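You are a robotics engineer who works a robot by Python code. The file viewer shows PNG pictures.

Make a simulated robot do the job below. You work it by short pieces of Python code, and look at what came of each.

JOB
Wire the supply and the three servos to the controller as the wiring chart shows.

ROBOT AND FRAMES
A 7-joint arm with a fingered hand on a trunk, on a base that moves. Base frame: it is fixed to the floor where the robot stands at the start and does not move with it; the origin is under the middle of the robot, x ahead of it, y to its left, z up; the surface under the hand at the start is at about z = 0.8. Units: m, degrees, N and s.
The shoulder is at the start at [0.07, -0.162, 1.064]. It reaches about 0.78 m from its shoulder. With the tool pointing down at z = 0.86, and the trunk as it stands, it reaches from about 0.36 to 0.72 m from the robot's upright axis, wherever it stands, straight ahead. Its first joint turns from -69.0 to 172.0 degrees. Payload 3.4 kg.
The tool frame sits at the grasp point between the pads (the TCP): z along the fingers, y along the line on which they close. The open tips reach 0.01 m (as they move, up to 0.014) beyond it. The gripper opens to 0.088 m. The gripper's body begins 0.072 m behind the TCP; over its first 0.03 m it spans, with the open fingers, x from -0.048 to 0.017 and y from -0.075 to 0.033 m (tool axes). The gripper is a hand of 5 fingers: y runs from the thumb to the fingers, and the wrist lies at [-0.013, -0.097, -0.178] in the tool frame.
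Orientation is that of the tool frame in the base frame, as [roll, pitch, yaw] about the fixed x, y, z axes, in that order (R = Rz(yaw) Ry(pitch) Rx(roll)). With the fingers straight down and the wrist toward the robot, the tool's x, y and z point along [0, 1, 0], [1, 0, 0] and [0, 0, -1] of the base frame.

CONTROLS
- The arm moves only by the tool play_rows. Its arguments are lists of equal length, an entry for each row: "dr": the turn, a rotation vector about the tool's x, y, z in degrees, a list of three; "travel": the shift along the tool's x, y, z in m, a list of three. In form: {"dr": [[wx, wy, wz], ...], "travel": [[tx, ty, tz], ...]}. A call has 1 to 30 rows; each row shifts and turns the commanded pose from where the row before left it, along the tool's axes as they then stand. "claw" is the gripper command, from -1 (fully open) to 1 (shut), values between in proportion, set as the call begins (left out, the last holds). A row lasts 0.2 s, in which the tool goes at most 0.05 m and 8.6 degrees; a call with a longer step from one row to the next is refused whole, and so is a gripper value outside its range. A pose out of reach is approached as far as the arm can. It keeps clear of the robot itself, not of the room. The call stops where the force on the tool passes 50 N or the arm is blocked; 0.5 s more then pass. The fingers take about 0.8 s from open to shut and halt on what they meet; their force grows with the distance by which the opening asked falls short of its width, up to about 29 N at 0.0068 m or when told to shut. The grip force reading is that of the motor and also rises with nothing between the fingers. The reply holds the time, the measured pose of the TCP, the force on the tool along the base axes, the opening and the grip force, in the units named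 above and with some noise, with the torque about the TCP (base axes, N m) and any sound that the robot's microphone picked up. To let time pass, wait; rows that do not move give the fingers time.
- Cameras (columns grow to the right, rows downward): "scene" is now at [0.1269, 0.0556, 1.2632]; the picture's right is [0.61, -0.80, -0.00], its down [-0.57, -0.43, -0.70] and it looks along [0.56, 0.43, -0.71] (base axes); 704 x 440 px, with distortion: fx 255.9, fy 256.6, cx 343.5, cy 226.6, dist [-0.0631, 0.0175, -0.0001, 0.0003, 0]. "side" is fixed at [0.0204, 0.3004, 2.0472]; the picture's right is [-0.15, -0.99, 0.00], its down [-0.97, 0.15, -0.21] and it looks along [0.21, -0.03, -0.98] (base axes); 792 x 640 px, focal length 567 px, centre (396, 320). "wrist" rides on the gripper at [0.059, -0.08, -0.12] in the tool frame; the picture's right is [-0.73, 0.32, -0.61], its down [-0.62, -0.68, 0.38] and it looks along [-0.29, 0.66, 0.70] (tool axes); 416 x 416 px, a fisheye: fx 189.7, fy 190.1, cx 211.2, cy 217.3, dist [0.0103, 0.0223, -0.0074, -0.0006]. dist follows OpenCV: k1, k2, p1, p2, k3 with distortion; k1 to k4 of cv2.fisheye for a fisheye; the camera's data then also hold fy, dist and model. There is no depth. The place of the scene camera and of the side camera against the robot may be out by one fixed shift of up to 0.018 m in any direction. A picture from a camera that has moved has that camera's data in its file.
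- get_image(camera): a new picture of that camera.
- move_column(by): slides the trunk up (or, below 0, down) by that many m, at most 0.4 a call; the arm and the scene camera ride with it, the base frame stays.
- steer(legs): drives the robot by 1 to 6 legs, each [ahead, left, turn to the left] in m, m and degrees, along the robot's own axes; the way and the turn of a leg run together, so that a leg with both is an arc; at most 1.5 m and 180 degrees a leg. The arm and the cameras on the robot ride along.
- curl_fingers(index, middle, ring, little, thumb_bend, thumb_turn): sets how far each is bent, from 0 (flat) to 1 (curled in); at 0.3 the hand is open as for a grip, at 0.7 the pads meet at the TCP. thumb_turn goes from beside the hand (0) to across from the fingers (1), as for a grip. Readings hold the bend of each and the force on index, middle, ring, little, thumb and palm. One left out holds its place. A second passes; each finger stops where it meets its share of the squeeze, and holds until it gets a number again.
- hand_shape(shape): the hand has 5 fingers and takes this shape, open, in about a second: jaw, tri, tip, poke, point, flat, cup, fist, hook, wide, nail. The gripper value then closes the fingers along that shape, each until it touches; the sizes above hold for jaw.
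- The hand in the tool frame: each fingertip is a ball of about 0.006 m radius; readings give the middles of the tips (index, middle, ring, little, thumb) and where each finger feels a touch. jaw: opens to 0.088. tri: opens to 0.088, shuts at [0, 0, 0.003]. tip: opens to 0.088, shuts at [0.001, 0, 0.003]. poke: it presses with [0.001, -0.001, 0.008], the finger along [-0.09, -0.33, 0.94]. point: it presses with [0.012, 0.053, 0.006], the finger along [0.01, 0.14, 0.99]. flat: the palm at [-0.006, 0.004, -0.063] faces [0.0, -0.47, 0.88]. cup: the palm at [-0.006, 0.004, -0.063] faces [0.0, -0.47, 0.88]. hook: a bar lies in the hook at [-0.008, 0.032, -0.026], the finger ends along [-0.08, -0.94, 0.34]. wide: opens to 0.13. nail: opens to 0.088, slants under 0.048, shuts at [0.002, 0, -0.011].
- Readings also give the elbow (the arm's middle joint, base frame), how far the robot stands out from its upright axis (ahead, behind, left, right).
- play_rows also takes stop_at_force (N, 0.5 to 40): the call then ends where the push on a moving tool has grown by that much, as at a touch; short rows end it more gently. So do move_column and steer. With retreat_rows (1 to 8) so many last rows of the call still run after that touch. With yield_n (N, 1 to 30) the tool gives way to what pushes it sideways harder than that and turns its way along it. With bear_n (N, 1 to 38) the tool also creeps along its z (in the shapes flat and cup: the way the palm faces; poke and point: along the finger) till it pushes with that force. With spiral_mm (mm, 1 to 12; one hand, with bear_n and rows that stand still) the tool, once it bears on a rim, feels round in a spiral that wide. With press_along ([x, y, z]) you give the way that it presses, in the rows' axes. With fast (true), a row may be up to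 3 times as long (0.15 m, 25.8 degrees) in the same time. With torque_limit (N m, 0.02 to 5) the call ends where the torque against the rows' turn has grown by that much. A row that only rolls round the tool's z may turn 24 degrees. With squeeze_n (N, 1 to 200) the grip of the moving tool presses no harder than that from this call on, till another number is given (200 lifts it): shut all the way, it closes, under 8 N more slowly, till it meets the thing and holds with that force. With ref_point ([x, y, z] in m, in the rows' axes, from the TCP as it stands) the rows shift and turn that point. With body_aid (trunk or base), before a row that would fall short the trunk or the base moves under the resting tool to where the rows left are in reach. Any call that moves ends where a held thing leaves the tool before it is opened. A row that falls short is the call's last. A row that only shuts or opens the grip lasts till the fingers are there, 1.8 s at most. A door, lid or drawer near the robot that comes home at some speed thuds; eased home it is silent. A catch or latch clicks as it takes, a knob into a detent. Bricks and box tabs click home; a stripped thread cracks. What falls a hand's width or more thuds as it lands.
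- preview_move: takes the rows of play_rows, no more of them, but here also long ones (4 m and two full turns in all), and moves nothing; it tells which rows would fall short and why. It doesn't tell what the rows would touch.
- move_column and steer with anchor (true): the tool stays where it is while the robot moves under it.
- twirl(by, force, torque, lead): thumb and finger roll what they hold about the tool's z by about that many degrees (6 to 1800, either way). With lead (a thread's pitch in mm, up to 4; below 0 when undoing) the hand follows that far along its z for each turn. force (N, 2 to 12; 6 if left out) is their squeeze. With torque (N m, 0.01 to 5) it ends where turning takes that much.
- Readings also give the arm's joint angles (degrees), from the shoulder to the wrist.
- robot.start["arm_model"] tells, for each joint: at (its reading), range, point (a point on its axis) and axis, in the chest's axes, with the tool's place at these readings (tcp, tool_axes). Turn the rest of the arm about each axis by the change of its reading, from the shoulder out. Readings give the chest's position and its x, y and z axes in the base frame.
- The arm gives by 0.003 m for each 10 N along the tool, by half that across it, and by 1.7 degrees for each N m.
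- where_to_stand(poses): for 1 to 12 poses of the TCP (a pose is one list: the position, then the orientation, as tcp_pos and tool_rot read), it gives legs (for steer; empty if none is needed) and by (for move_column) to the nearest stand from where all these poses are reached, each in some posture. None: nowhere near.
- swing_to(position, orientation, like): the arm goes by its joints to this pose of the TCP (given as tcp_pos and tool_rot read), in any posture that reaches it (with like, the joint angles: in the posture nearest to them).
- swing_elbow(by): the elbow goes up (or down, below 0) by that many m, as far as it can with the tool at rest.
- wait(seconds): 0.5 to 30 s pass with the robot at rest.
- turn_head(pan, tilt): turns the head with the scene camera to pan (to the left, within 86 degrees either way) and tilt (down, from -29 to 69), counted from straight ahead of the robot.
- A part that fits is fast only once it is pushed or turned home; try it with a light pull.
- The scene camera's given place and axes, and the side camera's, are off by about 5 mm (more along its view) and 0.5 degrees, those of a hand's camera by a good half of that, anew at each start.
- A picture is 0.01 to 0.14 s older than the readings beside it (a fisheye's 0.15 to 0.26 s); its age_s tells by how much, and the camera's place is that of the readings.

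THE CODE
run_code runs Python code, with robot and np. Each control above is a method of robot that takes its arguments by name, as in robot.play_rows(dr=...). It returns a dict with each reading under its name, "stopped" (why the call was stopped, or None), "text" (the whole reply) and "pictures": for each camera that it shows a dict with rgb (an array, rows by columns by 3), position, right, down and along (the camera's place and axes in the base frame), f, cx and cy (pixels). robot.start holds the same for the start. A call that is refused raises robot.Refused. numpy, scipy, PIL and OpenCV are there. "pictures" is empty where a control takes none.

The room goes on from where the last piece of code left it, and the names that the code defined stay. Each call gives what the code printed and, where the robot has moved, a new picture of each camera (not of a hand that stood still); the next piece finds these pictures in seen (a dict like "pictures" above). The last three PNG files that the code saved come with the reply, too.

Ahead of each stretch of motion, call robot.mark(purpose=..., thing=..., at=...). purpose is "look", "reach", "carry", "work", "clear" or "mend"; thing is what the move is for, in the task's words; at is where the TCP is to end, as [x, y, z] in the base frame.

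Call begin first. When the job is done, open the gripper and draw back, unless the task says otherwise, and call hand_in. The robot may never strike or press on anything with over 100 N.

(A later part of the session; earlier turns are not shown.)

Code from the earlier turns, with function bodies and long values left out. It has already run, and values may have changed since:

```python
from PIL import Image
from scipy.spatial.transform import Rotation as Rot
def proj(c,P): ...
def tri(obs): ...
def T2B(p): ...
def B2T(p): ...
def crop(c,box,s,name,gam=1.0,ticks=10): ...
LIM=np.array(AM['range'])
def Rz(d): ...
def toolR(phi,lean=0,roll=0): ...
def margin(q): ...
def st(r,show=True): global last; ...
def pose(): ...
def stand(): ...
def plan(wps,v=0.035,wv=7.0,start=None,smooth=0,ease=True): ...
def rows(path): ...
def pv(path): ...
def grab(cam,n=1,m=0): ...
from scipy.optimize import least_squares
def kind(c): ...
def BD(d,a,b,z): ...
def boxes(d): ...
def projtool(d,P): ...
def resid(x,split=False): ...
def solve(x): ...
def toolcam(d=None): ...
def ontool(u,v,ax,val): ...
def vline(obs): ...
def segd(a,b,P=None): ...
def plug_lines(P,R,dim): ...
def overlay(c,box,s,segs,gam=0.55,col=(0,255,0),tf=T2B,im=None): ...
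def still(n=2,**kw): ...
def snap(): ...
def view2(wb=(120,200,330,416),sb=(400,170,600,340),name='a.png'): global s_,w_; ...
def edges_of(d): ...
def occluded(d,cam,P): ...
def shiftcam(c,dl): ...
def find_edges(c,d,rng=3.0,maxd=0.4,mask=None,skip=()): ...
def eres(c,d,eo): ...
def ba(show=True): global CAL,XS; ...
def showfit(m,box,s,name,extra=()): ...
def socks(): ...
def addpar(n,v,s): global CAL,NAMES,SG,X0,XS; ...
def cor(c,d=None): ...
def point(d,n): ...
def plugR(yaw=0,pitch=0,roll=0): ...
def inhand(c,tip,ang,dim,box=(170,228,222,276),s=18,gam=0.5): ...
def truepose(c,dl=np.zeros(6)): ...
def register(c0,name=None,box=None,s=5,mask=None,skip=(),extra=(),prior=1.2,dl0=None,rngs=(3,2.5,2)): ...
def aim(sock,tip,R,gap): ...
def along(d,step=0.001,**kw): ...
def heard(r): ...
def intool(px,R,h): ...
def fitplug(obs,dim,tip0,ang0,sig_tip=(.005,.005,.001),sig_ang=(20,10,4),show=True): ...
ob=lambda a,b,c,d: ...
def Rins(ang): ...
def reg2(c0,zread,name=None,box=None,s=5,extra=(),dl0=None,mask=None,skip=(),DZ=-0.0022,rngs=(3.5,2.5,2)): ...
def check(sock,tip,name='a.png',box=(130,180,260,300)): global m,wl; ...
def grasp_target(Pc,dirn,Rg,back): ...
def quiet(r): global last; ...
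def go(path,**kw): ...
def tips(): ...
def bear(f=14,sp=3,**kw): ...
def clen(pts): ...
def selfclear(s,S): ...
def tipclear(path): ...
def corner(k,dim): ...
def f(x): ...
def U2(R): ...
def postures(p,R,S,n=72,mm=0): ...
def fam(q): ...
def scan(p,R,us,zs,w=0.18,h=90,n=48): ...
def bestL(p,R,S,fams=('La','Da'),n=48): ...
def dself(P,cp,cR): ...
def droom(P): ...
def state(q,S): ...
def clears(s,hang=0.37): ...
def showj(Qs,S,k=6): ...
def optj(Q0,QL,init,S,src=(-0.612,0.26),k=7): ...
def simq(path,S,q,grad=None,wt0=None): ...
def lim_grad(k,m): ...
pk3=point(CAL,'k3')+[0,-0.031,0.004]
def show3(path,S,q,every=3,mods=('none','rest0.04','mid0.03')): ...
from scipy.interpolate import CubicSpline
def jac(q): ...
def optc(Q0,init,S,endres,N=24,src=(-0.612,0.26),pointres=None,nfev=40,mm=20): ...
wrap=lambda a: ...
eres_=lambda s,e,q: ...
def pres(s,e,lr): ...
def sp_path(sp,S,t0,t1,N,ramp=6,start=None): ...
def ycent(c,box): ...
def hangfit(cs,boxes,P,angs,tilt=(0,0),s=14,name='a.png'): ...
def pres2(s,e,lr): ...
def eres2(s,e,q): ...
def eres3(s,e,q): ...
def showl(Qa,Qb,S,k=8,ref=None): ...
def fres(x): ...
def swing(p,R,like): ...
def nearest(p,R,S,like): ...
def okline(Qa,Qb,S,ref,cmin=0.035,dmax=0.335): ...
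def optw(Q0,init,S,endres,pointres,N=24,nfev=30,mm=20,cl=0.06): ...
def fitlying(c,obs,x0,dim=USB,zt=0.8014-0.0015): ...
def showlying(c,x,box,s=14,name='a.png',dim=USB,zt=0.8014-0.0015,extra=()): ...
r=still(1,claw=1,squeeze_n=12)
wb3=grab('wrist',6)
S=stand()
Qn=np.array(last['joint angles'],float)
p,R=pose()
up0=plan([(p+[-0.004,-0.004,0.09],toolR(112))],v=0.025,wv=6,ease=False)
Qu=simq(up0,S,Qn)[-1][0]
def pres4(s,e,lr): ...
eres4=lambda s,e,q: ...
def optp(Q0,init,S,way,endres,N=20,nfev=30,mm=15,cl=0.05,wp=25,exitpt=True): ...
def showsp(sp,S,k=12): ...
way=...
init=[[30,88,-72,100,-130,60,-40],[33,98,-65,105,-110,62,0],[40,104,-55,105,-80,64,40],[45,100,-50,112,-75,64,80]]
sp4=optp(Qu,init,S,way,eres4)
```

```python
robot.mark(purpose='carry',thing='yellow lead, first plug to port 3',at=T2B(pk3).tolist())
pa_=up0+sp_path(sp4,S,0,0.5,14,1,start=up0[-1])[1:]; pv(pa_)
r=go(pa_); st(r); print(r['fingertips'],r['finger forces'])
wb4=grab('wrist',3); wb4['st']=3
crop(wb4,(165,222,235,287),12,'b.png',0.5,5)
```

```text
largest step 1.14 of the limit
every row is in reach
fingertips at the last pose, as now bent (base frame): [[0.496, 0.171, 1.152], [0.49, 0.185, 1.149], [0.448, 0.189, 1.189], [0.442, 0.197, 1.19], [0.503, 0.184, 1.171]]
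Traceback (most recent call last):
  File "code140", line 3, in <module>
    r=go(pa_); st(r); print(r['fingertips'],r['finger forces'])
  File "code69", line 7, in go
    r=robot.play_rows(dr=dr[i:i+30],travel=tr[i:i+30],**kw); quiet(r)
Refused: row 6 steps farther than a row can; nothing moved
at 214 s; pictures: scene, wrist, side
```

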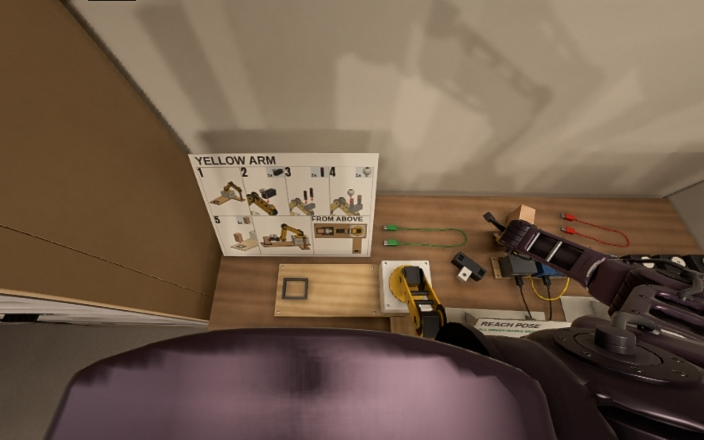

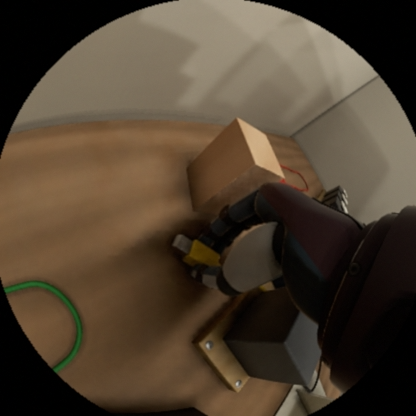

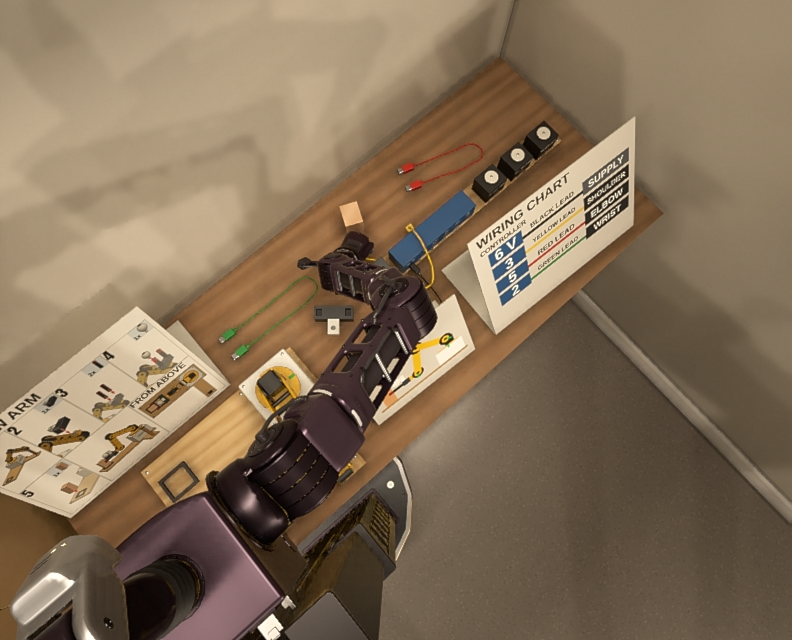

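```python
pa_=up0+sp_path(sp4,S,0,0.5,18,1,start=up0[-1])[1:]
r=go(pa_); st(r); print(r['fingertips'],r['finger forces'])
wb4=grab('wrist',3); wb4['st']=3
crop(wb4,(165,222,235,287),12,'b.png',0.5,5)
```

```text
largest step 0.87 of the limit
t 218.6 stop  p [0.1132 0.5146 1.1618] phi -11.5 zdir [ 0.248  0.818 -0.519] F [ 0.4  0.3 -0.2] w 0.0112 gf 12.0
   q [42.8, 110.2, -61.0, 91.1, -82.9, 52.1, -3.6] el [-0.052  0.193  1.399] stand [-0.506  0.166 90.146  1.33 ]
t 218.6 stop None p [0.1132 0.5146 1.1618] phi -11.5 zdir [ 0.248  0.818 -0.519] F [ 0.4  0.3 -0.2] w 0.0112 gf 12.0
   q [42.8, 110.2, -61.0, 91.1, -82.9, 52.1, -3.6] el [-0.052  0.193  1.399] stand [-0.506  0.166 90.146  1.33 ]
[[0.0073, 0.0089, 0.0031], [-0.0077, 0.0099, 0.004], [-0.0212, -0.0045, -0.055], [-0.0307, -0.0041, -0.059], [0.0, -0.0136, 0.0024]] [6.1, 5.5, 0.0, 0.0, 11.4, 0.1]
at 219 s; pictures: scene, wrist, side, b.png
```

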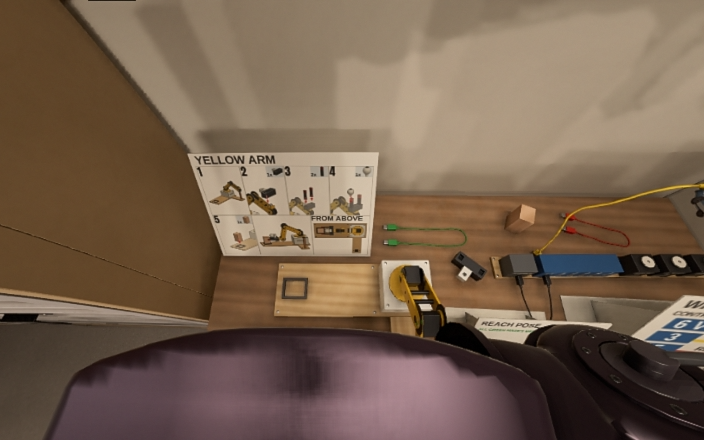

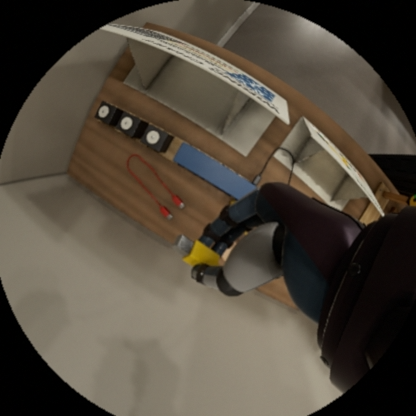

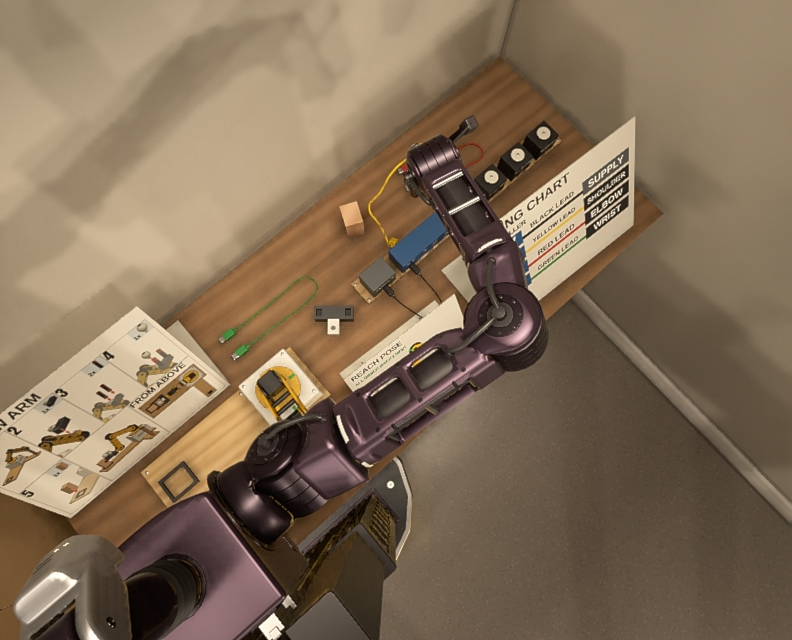

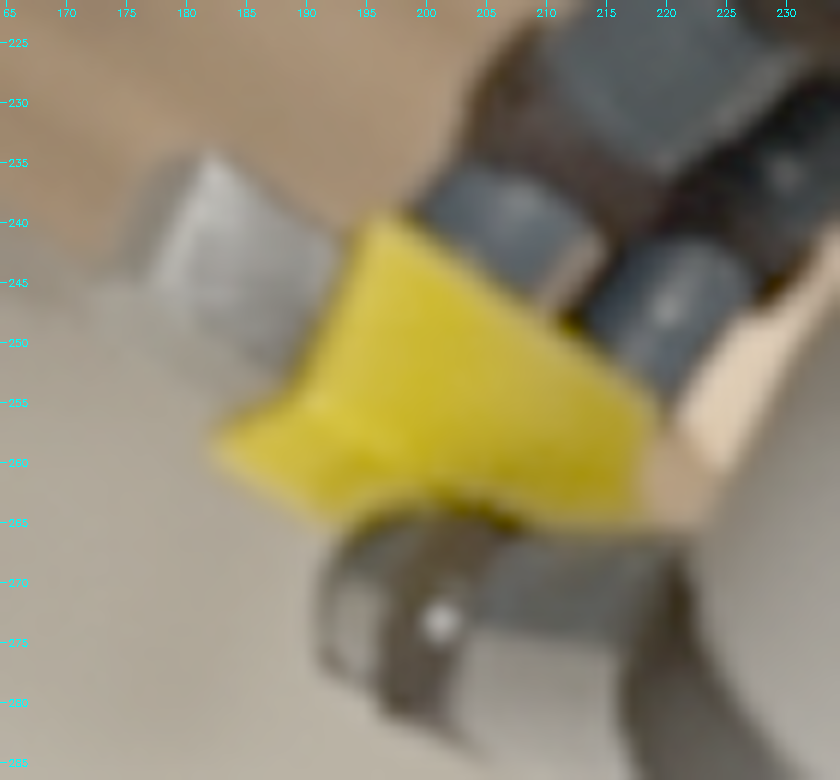

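```python
pb_=sp_path(sp4,S,0.5,1,22,4,start=pose()); r=go(pb_); st(r); print(r['fingertips'][0],r['fingertips'][4])
r=robot.wait(seconds=1.5); st(r,False)
p,R=pose(); e_=p-0.035*R[:,0]; print(e_,U2(R))
cs=[grab('wrist'),grab('scene'),grab('side')]
Pg=np.array([e_[0],e_[1]+0.01,0.88]); BX=[]
for c in cs:
    q=proj(cor(c),T2B(Pg)[None])[0].astype(int); BX.append((q[0]-22,q[1]-22,q[0]+22,q[1]+22))
P,e=tri([(cor(c),*ycent(c,b)) for c,b in zip(cs,BX)]); P=B2T(P); print(P,np.round(e,4))
hangfit(cs,BX,P,[100,125,150])
```

```text
largest step 0.54 of the limit
t 223.6 stop  p [-0.0845  0.5597  1.2246] phi -80.6 zdir [ 0.375  0.398 -0.837] F [ 0.7 -0.1 -0.4] w 0.0087 gf 12.0
   q [17.5, 107.6, -16.0, 104.8, -61.1, 66.7, 85.2] el [-0.051  0.239  1.42 ] stand [-0.508  0.166 90.146  1.33 ]
t 223.6 stop None p [-0.0845  0.5597  1.2246] phi -80.6 zdir [ 0.375  0.398 -0.837] F [ 0.7 -0.1 -0.4] w 0.0087 gf 12.0
   q [17.5, 107.6, -16.0, 104.8, -61.1, 66.7, 85.2] el [-0.051  0.239  1.42 ] stand [-0.508  0.166 90.146  1.33 ]
[0.0076, 0.008, 0.0045] [0.0011, -0.0145, 0.0038]
[-0.0894  0.5918  1.2375] 125.20000000000002
[-0.0952  0.613   0.8781] [0.0021 0.002  0.0013]
at 226 s; pictures: scene, wrist, side, a.png
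```

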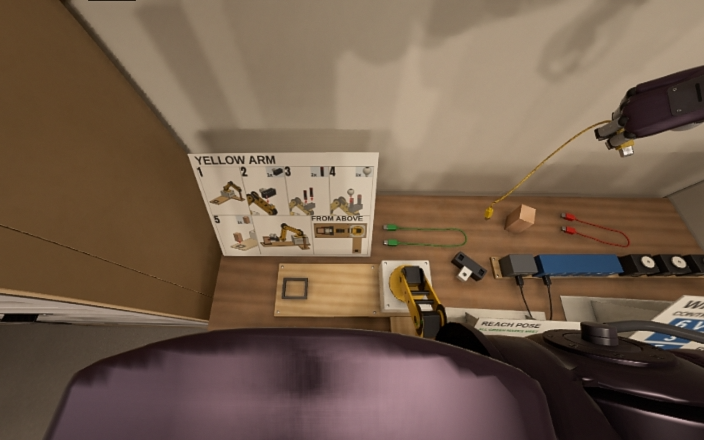

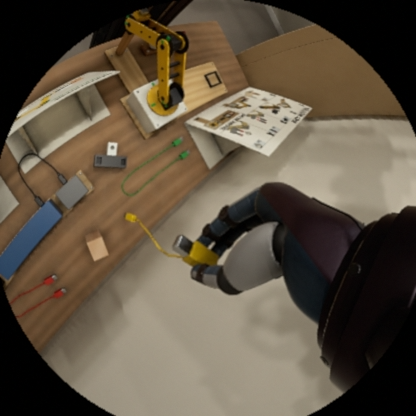

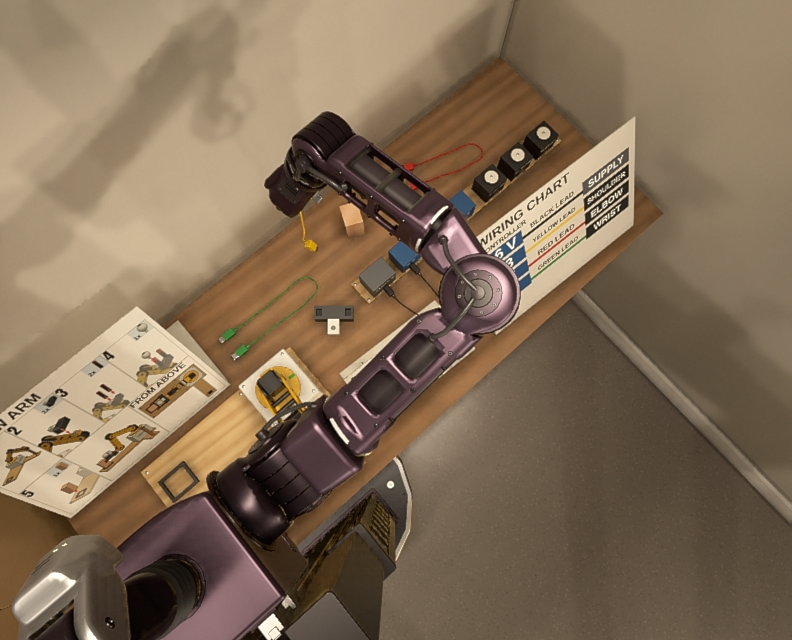

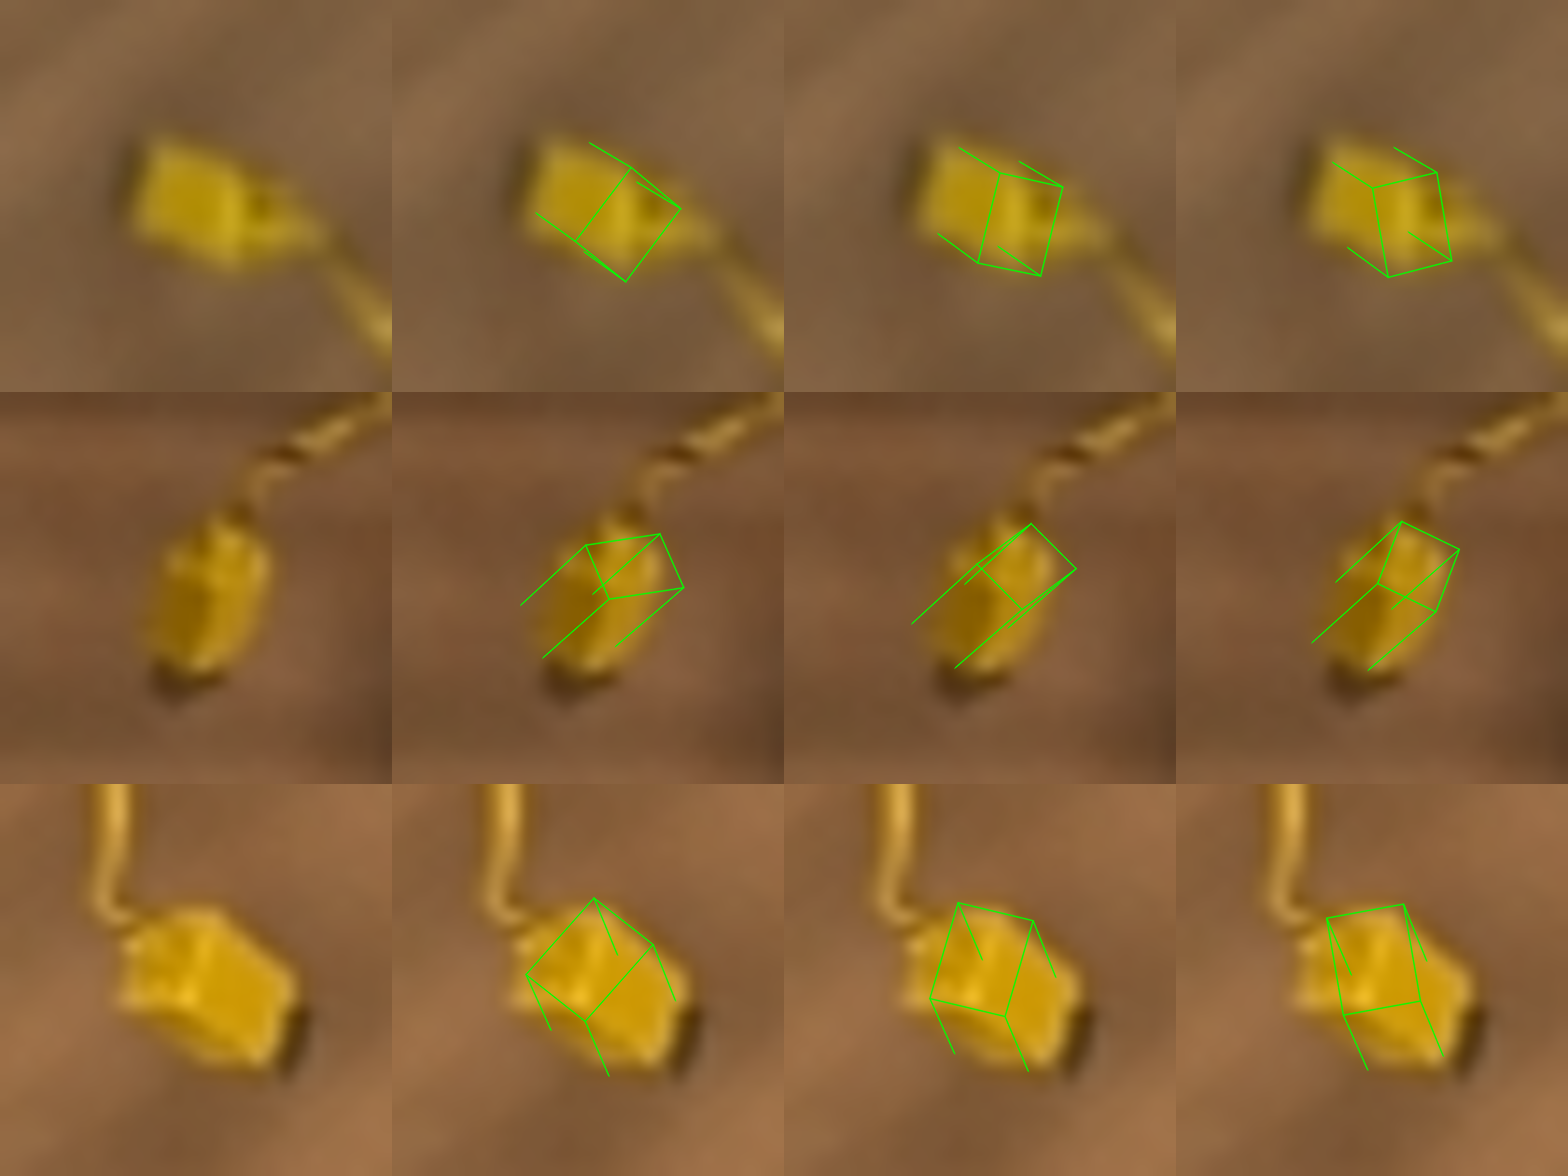

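```python
r=robot.wait(seconds=2); st(r,False); print(r['fingertips'][:2],r['fingertips'][4],r['width'],r['touch'])
cs2=[grab('wrist'),grab('scene'),grab('side')]
P,e=tri([(cor(c),*ycent(c,b)) for c,b in zip(cs2,BX)]); P=B2T(P); print(P,np.round(e,4))
hangfit(cs2,BX,P,[110,125,140],tilt=(0.27,-0.33))
Image.fromarray(np.hstack([crop(c,(165,222,235,287),12,None,0.5,5) for c in (wb4,cs2[0])])).save('b.png')
```

```text
[[0.0076, 0.008, 0.0045], [-0.0075, 0.0104, 0.0037]] [0.0003, -0.0153, 0.0029] 0.0087 [[0.0069, 0.0051, 0.0028], [-0.0071, 0.005, 0.0028], None, None, [0.0002, -0.0115, 0.0037]]
[-0.0964  0.6103  0.8801] [0.0007 0.0008 0.0015]
at 228 s; pictures: scene, wrist, side, a.png, b.png
```

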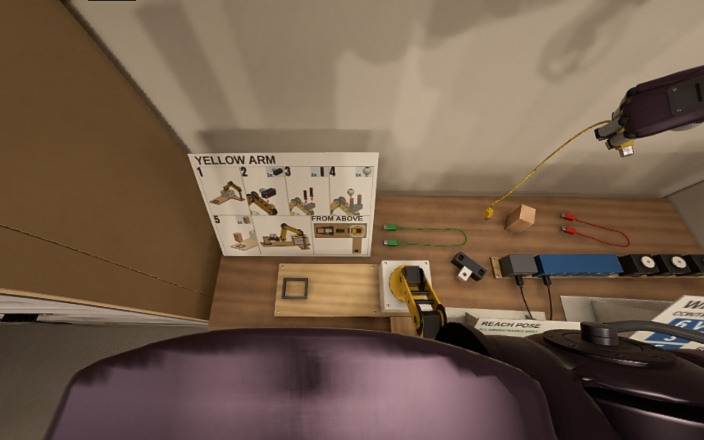

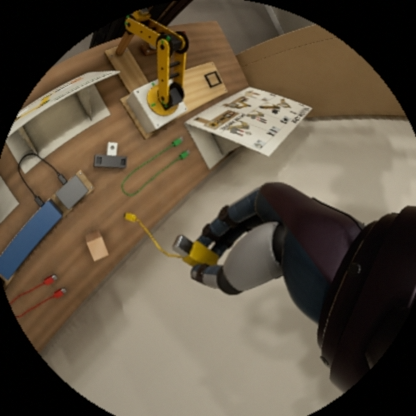

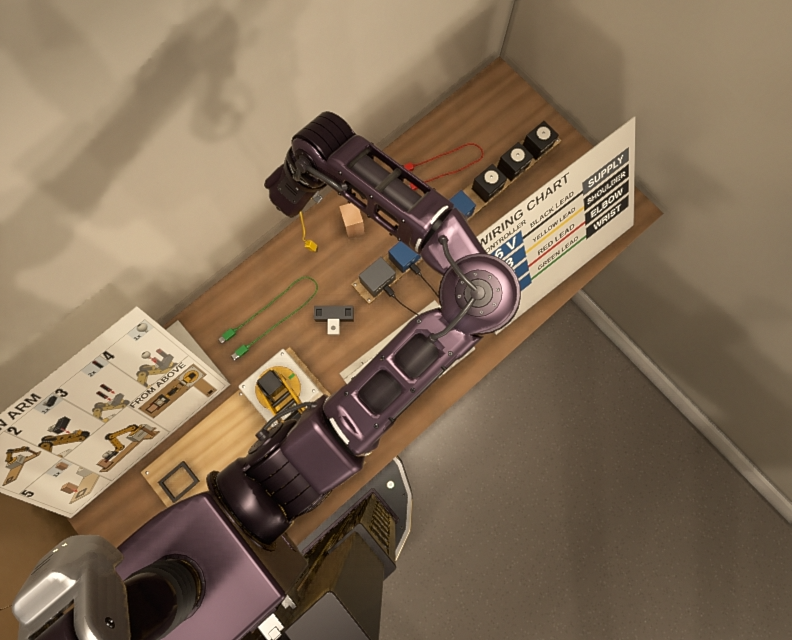

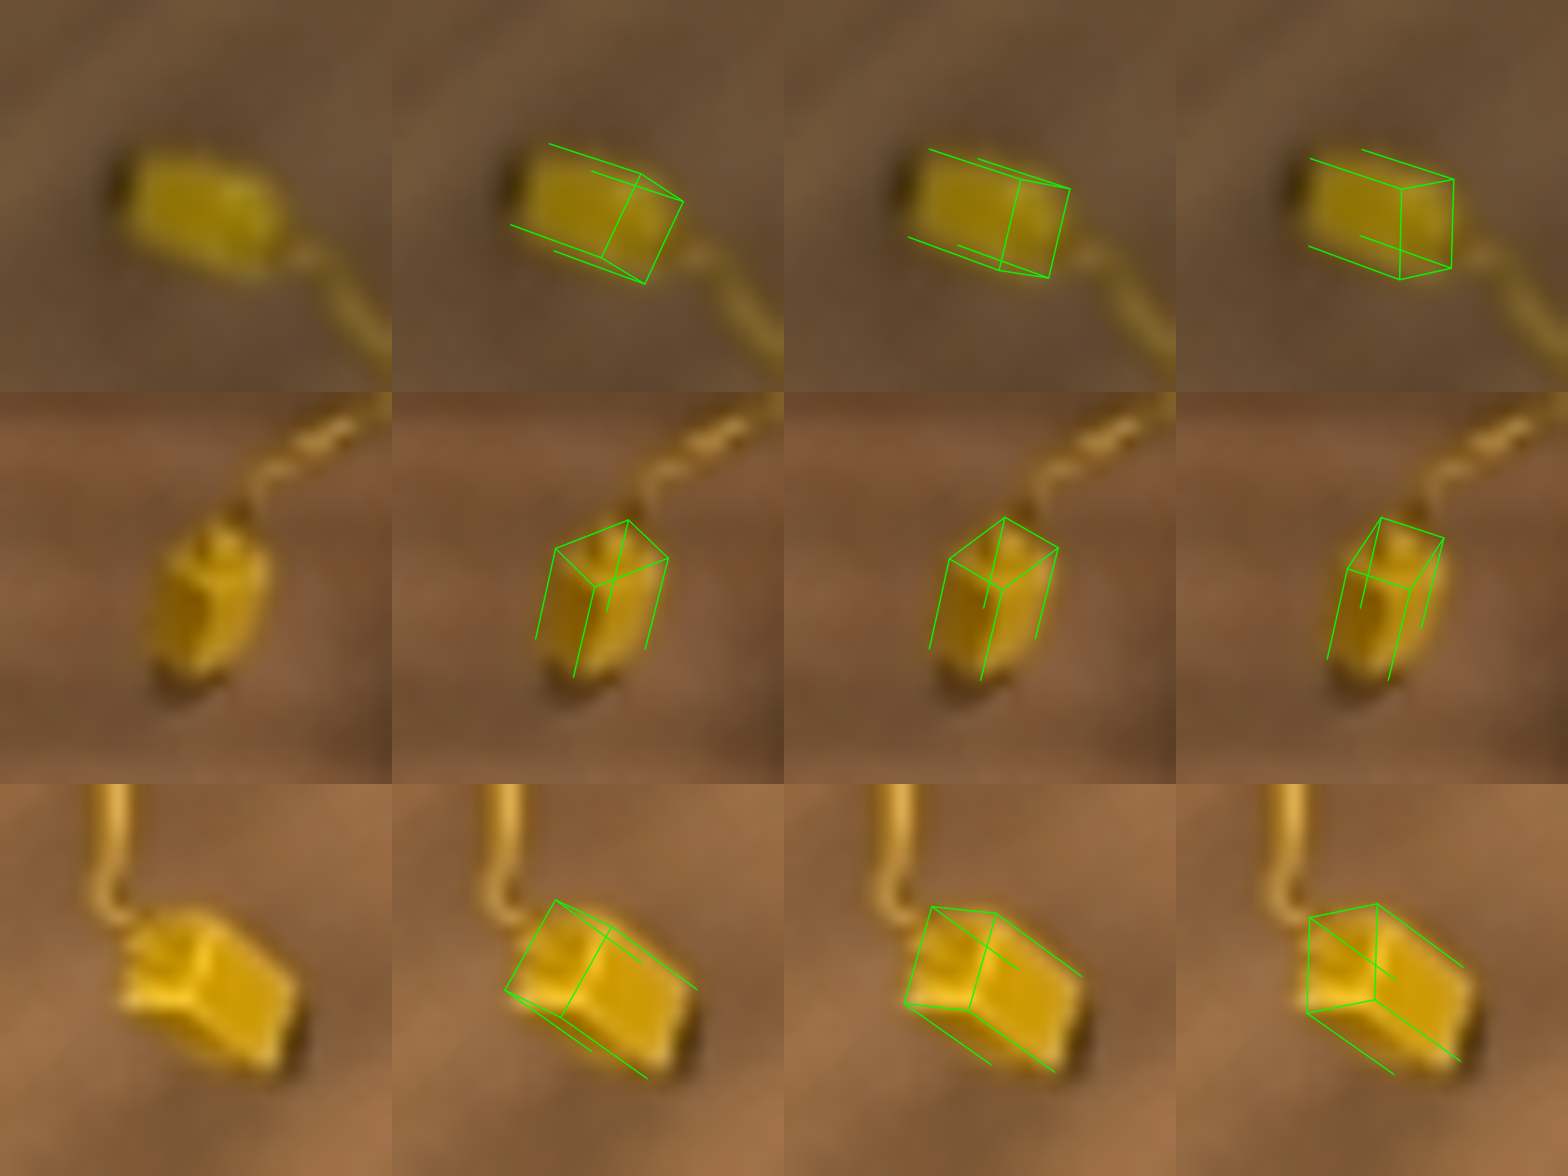

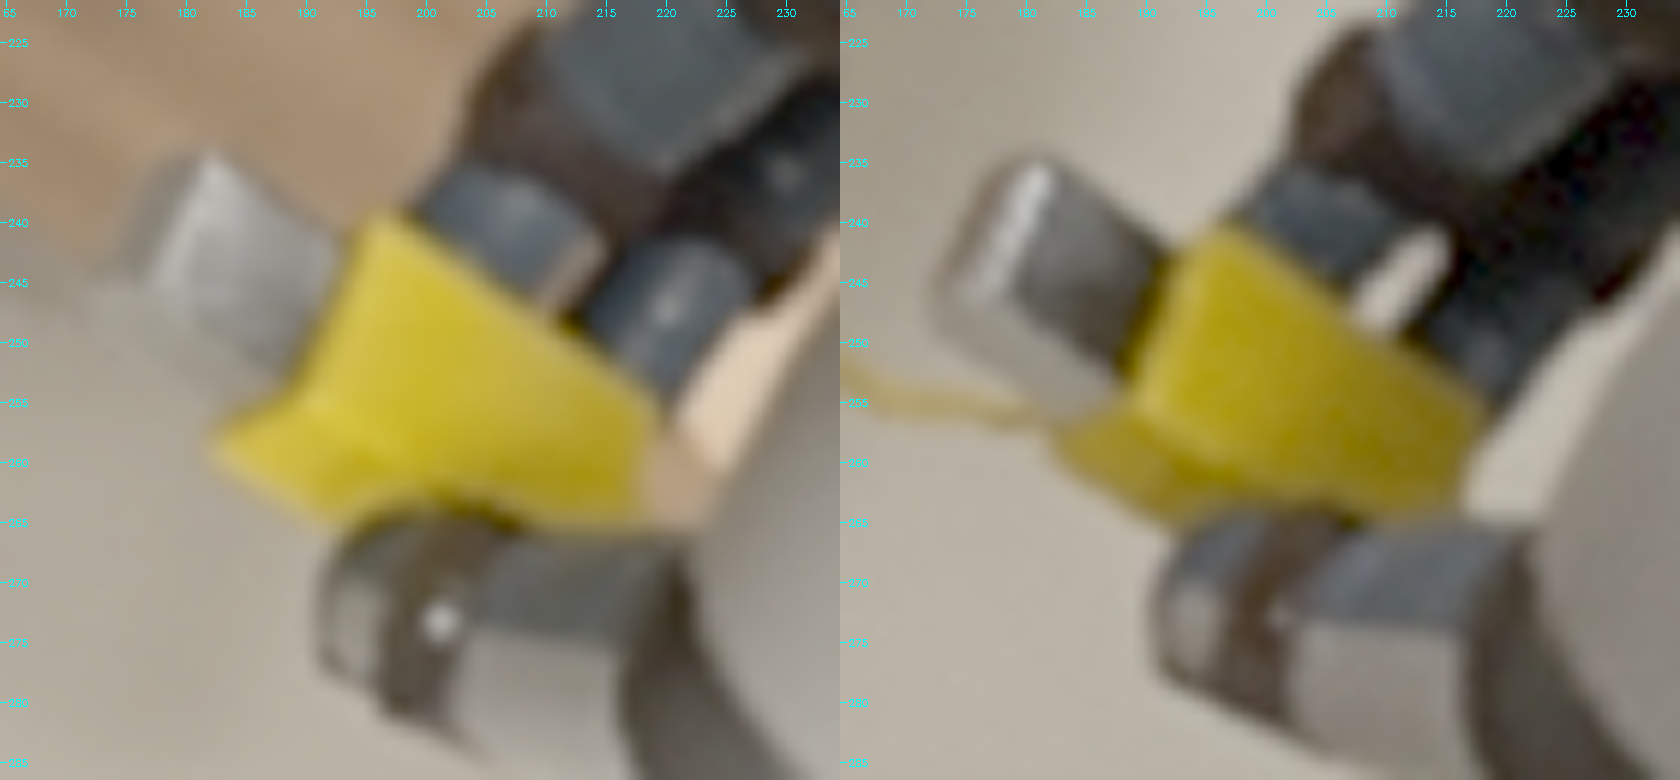

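```python
S=stand(); Qn=np.array(last['joint angles'],float); e0=clears(state(Qn,S))[4]; print(e0)
eres5=lambda s,e,q:list((e-[-0.07,0.575,1.235])*40)+[wrap(U2(s['R'])-295)/10]
init=[[25,108,-30,105,-75,62,40],[30,105,-40,110,-100,58,0],[35,100,-50,115,-125,58,-30],[40,100,-55,120,-145,62,-50]]
sp5=optp(Qn,init,S,[e0,(-0.07,0.575,1.235)],eres5,mm=16); showsp(sp5,S,8)
s=state(sp5(1),S); print(s['R'].round(2),s['p'])
```

```text
[-0.0925  0.5915  1.2406]
cost 0.17
[ 18. 108. -16. 105. -61.  67.  85.] e [-0.093  0.591  1.241] el [-0.05  0.24  1.42] U2 126 room 0.150 lead 0.146 x [ 0.15 -0.92 -0.37]
[ 20. 111. -20. 111. -73.  64.  72.] e [-0.089  0.589  1.24 ] el [-0.06  0.23  1.43] U2 168 room 0.158 lead 0.148 x [ 0.52 -0.79 -0.33]
[ 22. 113. -25. 117. -84.  59.  58.] e [-0.087  0.587  1.24 ] el [-0.06  0.22  1.45] U2 204 room 0.156 lead 0.150 x [ 0.8  -0.57 -0.16]
[ 24. 116. -30. 122. -96.  53.  45.] e [-0.084  0.585  1.238] el [-0.07  0.21  1.45] U2 230 room 0.145 lead 0.152 x [ 0.95 -0.31  0.08]
[  25.  119.  -35.  124. -109.   47.   31.] e [-0.081  0.583  1.237] el [-0.07  0.2   1.46] U2 251 room 0.134 lead 0.154 x [0.93 0.   0.37]
[  24.  122.  -38.  126. -123.   40.   15.] e [-0.078  0.581  1.238] el [-0.08  0.2   1.48] U2 268 room 0.122 lead 0.156 x [0.69 0.31 0.65]
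[  23.  124.  -41.  126. -134.   31.    2.] e [-0.076  0.579  1.237] el [-0.08  0.19  1.49] U2 280 room 0.116 lead 0.158 x [0.38 0.49 0.79]
[  24.  125.  -45.  124. -139.   22.   -4.] e [-0.073  0.577  1.235] el [-0.08  0.19  1.49] U2 288 room 0.116 lead 0.160 x [0.24 0.52 0.82]
[  27.  125.  -50.  120. -139.   11.   -5.] e [-0.07   0.575  1.235] el [-0.08  0.18  1.48] U2 295 room 0.119 lead 0.162 x [0.24 0.51 0.83]
[[ 0.24  0.85 -0.46]
 [ 0.51  0.3   0.81]
 [ 0.83 -0.43 -0.36]] [-0.0618  0.5927  1.2643]
at 228 s; pictures: none, as the robot has not moved
```

```python
eres5=lambda s,e,q:list((e-[-0.07,0.595,1.245])*40)+[wrap(U2(s['R'])-290)/10,max(0,30-q[5])/5]
sp5=optp(Qn,[sp5(t) for t in (.25,.5,.75,1)],S,[e0,(-0.07,0.595,1.245)],eres5,mm=16); showsp(sp5,S,4)
pth=sp_path(sp5,S,0,1,22,1,start=pose()); e=show3(pth,S,Qn,every=0,mods=('none','rest0.04')); pv(pth)
if max(np.linalg.norm(d) for d in rows(pth)[0])<8.5 and min(margin(x) for x in e)>8:
    r=go(pth); st(r)
    r=robot.wait(seconds=1); st(r,False)
    p,R=pose(); e_=p-0.035*R[:,0]; print(e_,U2(R))
    cs=[grab('wrist'),grab('scene'),grab('side')]
    Pg=np.array([e_[0],e_[1],0.875]); BX=[]
    for c in cs:
        q=proj(cor(c),T2B(Pg)[None])[0].astype(int); BX.append((q[0]-22,q[1]-22,q[0]+22,q[1]+22))
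    print(BX)
    Image.fromarray(np.hstack([crop(c,b,14,None,0.9,5) for c,b in zip(cs[1:],BX[1:])])).save('a.png')
```

```text
cost 0.14
[ 18. 108. -16. 105. -61.  67.  85.] e [-0.093  0.591  1.241] el [-0.05  0.24  1.42] U2 126 room 0.150 lead 0.146 x [ 0.15 -0.92 -0.37]
[ 21. 112. -22. 114. -81.  62.  59.] e [-0.087  0.592  1.242] el [-0.06  0.22  1.44] U2 198 room 0.152 lead 0.145 x [ 0.76 -0.61 -0.21]
[ 23. 115. -28. 119. -98.  54.  31.] e [-0.081  0.593  1.243] el [-0.06  0.21  1.45] U2 241 room 0.129 lead 0.144 x [ 0.97 -0.11  0.21]
[  23.  119.  -33.  121. -114.   43.    2.] e [-0.076  0.594  1.244] el [-0.07  0.21  1.47] U2 269 room 0.106 lead 0.143 x [0.67 0.37 0.64]
[  20.  122.  -36.  122. -132.   30.  -22.] e [-0.07   0.595  1.245] el [-0.08  0.21  1.48] U2 290 room 0.095 lead 0.142 x [0.   0.59 0.81]
largest step 0.95 of the limit
none min room 0.095 self 0.188 lead 0.142 0.104 at [21 21 20 19] margin 14 at 0 err 0.000 end [  21.  122.  -36.  122. -132.   30.  -22.] [-0.08  0.2   1.48]
rest0.04 min room 0.095 self 0.173 lead 0.142 0.104 at [21 12 20 19] margin 8 at 12 err 0.000 end [  13.  128.  -35.  122. -141.   24.   -8.] [-0.1   0.22  1.51]
every row is in reach
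fingertips at the last pose, as now bent (base frame): [[0.495, 0.389, 1.276], [0.488, 0.383, 1.263], [0.444, 0.347, 1.288], [0.437, 0.341, 1.282], [0.473, 0.401, 1.274]]
t 232.9 stop  p [-0.0696  0.6152  1.2729] phi 89.8 zdir [-0.33  0.76 -0.56] F [ 0.3 -0.1  0.1] w 0.009 gf 11.9
   q [20.7, 122.5, -35.1, 122.8, -131.7, 31.6, -22.2] el [-0.082  0.206  1.48 ] stand [-0.508  0.165 90.146  1.33 ]
t 232.9 stop None p [-0.0696  0.6152  1.2729] phi 89.8 zdir [-0.33  0.76 -0.56] F [ 0.3 -0.1  0.1] w 0.009 gf 11.9
   q [20.7, 122.5, -35.1, 122.8, -131.7, 31.6, -22.2] el [-0.082  0.206  1.48 ] stand [-0.508  0.165 90.146  1.33 ]
[-0.0711  0.595   1.2459] 289.20000000000005
[(np.int64(240), np.int64(297), np.int64(284), np.int64(341)), (np.int64(475), np.int64(195), np.int64(519), np.int64(239)), (np.int64(302), np.int64(222), np.int64(346), np.int64(266))]
at 234 s; pictures: scene, wrist, side, a.png
```

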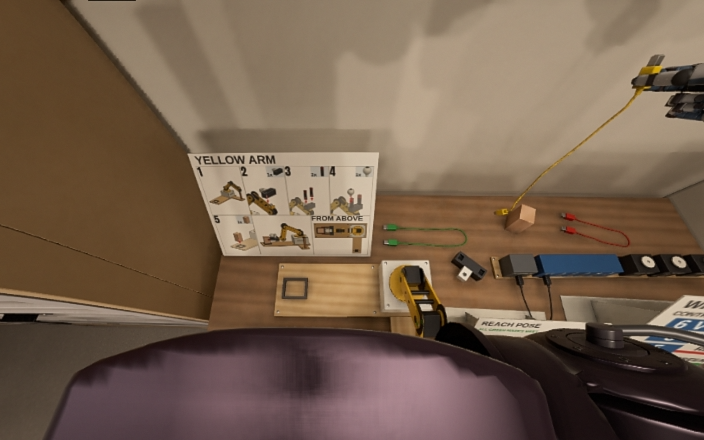

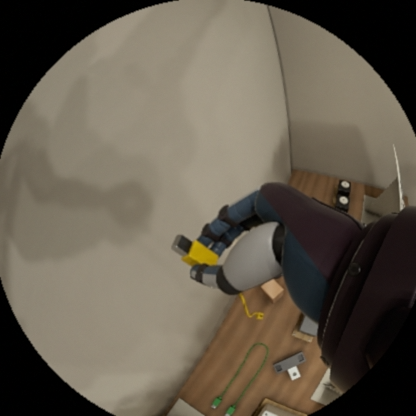

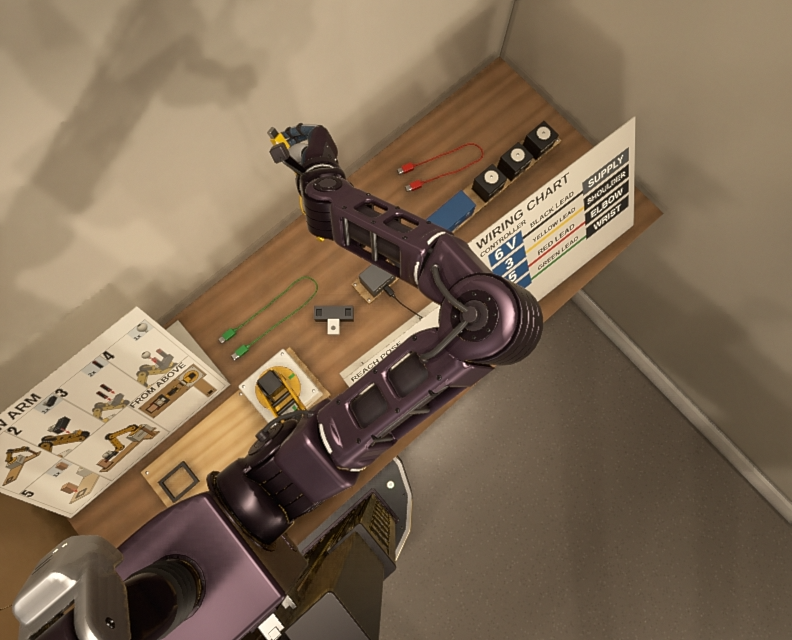

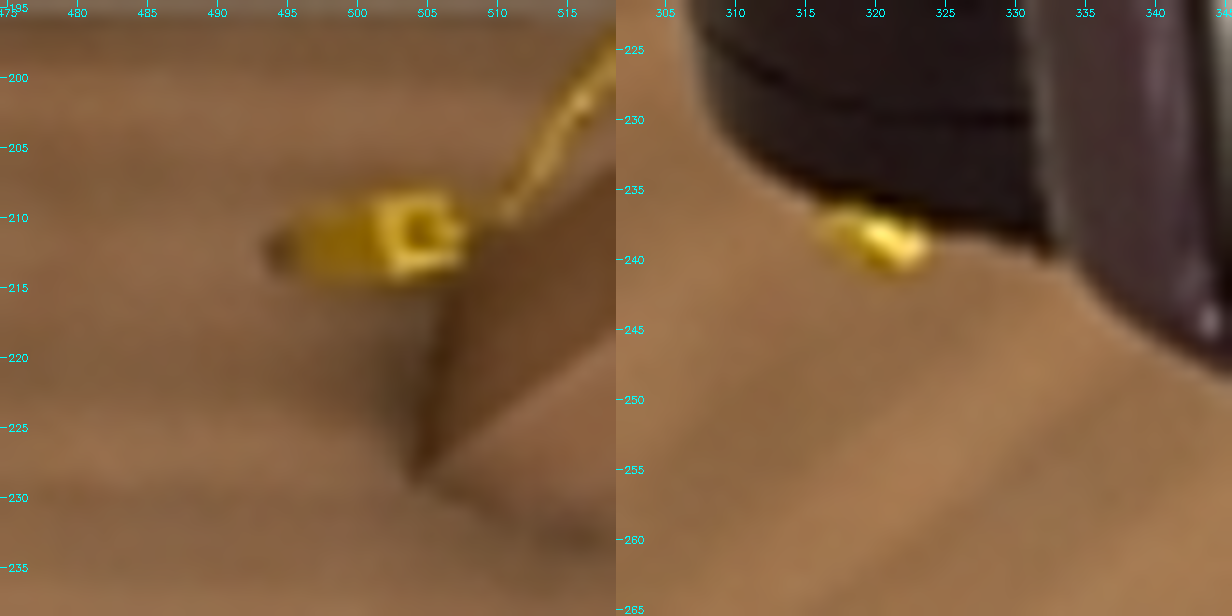

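```python
cs=[grab('wrist'),grab('scene')]; BX2=[(245,305,275,330),(488,200,510,222)]
P,e=tri([(cor(c),*ycent(c,b)) for c,b in zip(cs,BX2)]); P=B2T(P); print(P,np.round(e,4))
hangfit(cs,BX2,P,[270,290,310],tilt=(-0.15,0.4))
S=stand(); Qn=np.array(last['joint angles'],float); p,R=pose()
```

```text
[-0.0642  0.6064  0.8924] [0.0012 0.0012]
at 234 s; pictures: a.png
```

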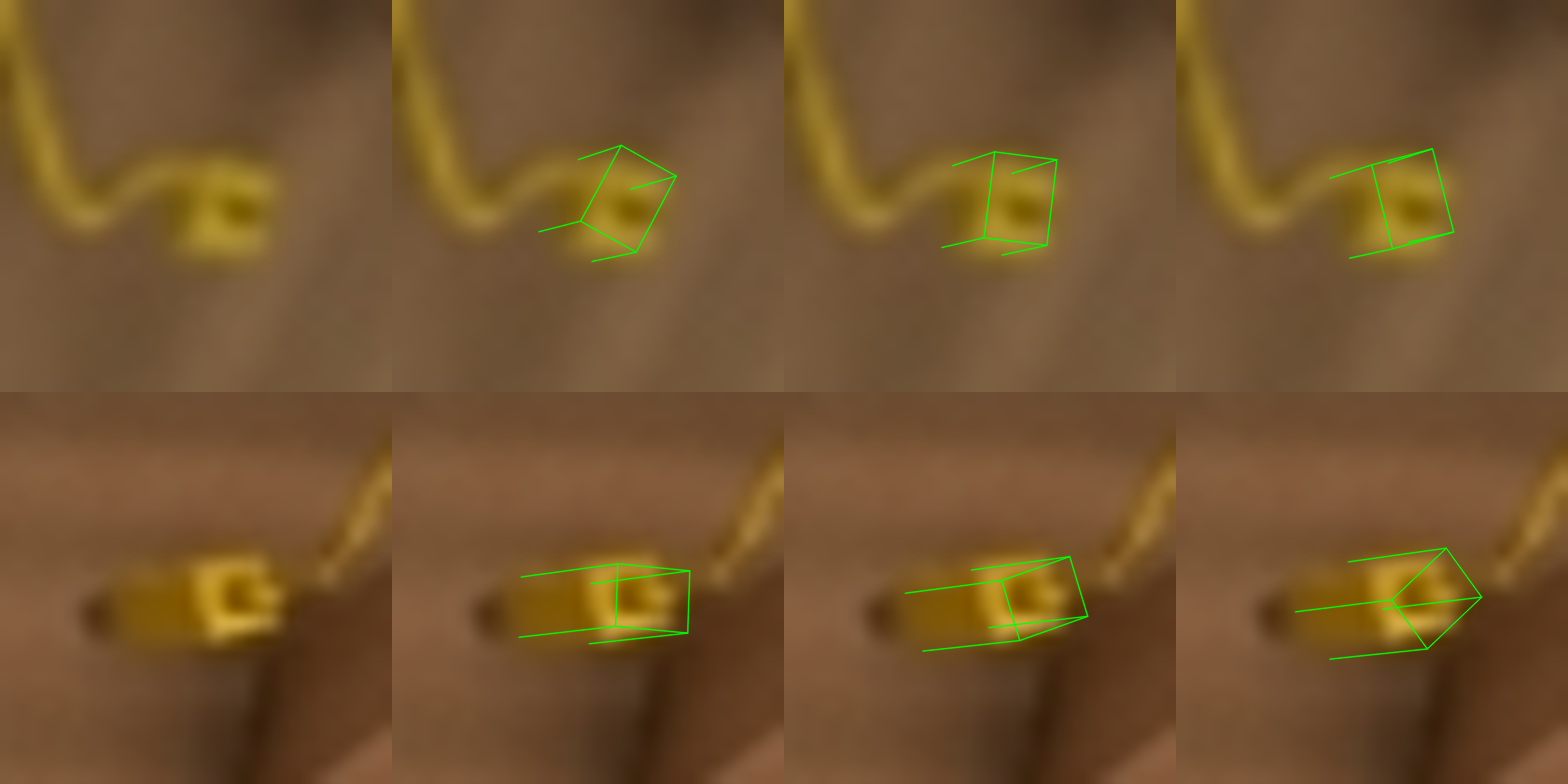

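```python
e0=clears(state(Qn,S))[4]; d=Rz(290)[:,0]; t0_=e0+[-0.012,0,-0.061]
way=[e0,t0_,t0_+0.05*d+[0,0,-0.018],t0_+0.12*d+[0,0,-0.06],t0_+0.17*d+[0,0,-0.13],(0.04,0.42,0.98),(0.11,0.42,0.93)]
eres6=lambda s,e,q:list((s['p']-[0.11,0.455,0.93])*40)+list(np.degrees(Rot.from_matrix(s['R']@toolR(90.5).T).as_rotvec())/4)
Qe=np.array([28,84,-74,77,-135,52,-66.])
sp6=optp(Qn,[Qn+(Qe-Qn)*t for t in (.2,.4,.6,.8,1)],S,way,eres6,N=24,mm=16,wp=60); showsp(sp6,S,12)
pth=sp_path(sp6,S,0,1,30,3,start=pose()); e=show3(pth,S,Qn,every=0); pv(pth)
```

```text
cost 0.52
[  21.  123.  -35.  123. -132.   32.  -22.] e [-0.073  0.594  1.248] el [-0.08  0.2   1.48] U2 289 room 0.096 lead 0.143 x [-0.    0.59  0.81]
[   8.  119.  -24.  126. -134.   47.  -20.] e [-0.082  0.593  1.211] el [-0.07  0.24  1.47] U2 283 room 0.092 lead 0.144 x [-0.04  0.7   0.71]
[   0.  117.  -18.  127. -134.   60.  -17.] e [-0.08   0.578  1.183] el [-0.07  0.26  1.46] U2 275 room 0.104 lead 0.159 x [0.02 0.77 0.64]
[   1.  117.  -20.  127. -127.   65.  -12.] e [-0.068  0.548  1.164] el [-0.07  0.26  1.46] U2 264 room 0.134 lead 0.189 x [0.23 0.77 0.59]
[   7.  118.  -30.  125. -117.   64.   -7.] e [-0.055  0.512  1.148] el [-0.07  0.24  1.46] U2 254 room 0.173 lead 0.182 x [0.5  0.7  0.52]
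[  12.  119.  -40.  124. -113.   58.   -8.] e [-0.045  0.483  1.127] el [-0.07  0.23  1.47] U2 252 room 0.171 lead 0.158 x [0.59 0.67 0.45]
[  11.  119.  -47.  124. -119.   50.  -17.] e [-0.037  0.459  1.097] el [-0.07  0.23  1.46] U2 261 room 0.141 lead 0.135 x [0.43 0.81 0.39]
[   6.  117.  -50.  123. -127.   45.  -28.] e [-0.028  0.44   1.063] el [-0.06  0.24  1.45] U2 273 room 0.118 lead 0.117 x [0.17 0.94 0.29]
[   1.  112.  -49.  117. -129.   46.  -36.] e [-0.007  0.43   1.033] el [-0.05  0.25  1.43] U2 276 room 0.094 lead 0.098 x [0.08 0.98 0.19]
[  -3.  105.  -45.  108. -126.   52.  -42.] e [0.019 0.424 1.004] el [-0.05  0.26  1.39] U2 270 room 0.073 lead 0.099 x [0.14 0.98 0.12]
[  -5.   98.  -41.   99. -125.   55.  -48.] e [0.046 0.42  0.977] el [-0.04  0.26  1.35] U2 266 room 0.062 lead 0.107 x [0.19 0.98 0.08]
[  -5.   91.  -40.   90. -130.   55.  -56.] e [0.078 0.42  0.952] el [-0.04  0.26  1.32] U2 267 room 0.063 lead 0.119 x [0.12 0.99 0.05]
[  -4.   85.  -40.   81. -137.   52.  -66.] e [0.11 0.42 0.93] el [-0.04  0.26  1.29] U2 270 room 0.050 lead 0.097 x [-0.01  1.    0.  ]
largest step 0.56 of the limit
none min room 0.050 self 0.189 lead 0.097 0.105 at [29  0 29  0] margin 16 at 9 err 0.000 end [  -6.   85.  -36.   81. -137.   52.  -66.] [-0.04  0.25  1.28]
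rest0.04 min room 0.050 self 0.190 lead 0.097 0.105 at [29  0 29  0] margin 17 at 6 err 0.000 end [  -8.   85.  -34.   81. -137.   53.  -66.] [-0.04  0.25  1.28]
mid0.03 min room 0.050 self 0.190 lead 0.097 0.105 at [29  0 29  0] margin 12 at 9 err 0.000 end [  -0.   86.  -43.   81. -137.   52.  -65.] [-0.04  0.26  1.29]
every row is in reach
fingertips at the last pose, as now bent (base frame): [[0.456, 0.147, 0.926], [0.444, 0.138, 0.926], [0.425, 0.142, 0.984], [0.417, 0.136, 0.988], [0.438, 0.163, 0.926]]
at 234 s; pictures: scene, wrist, side
```

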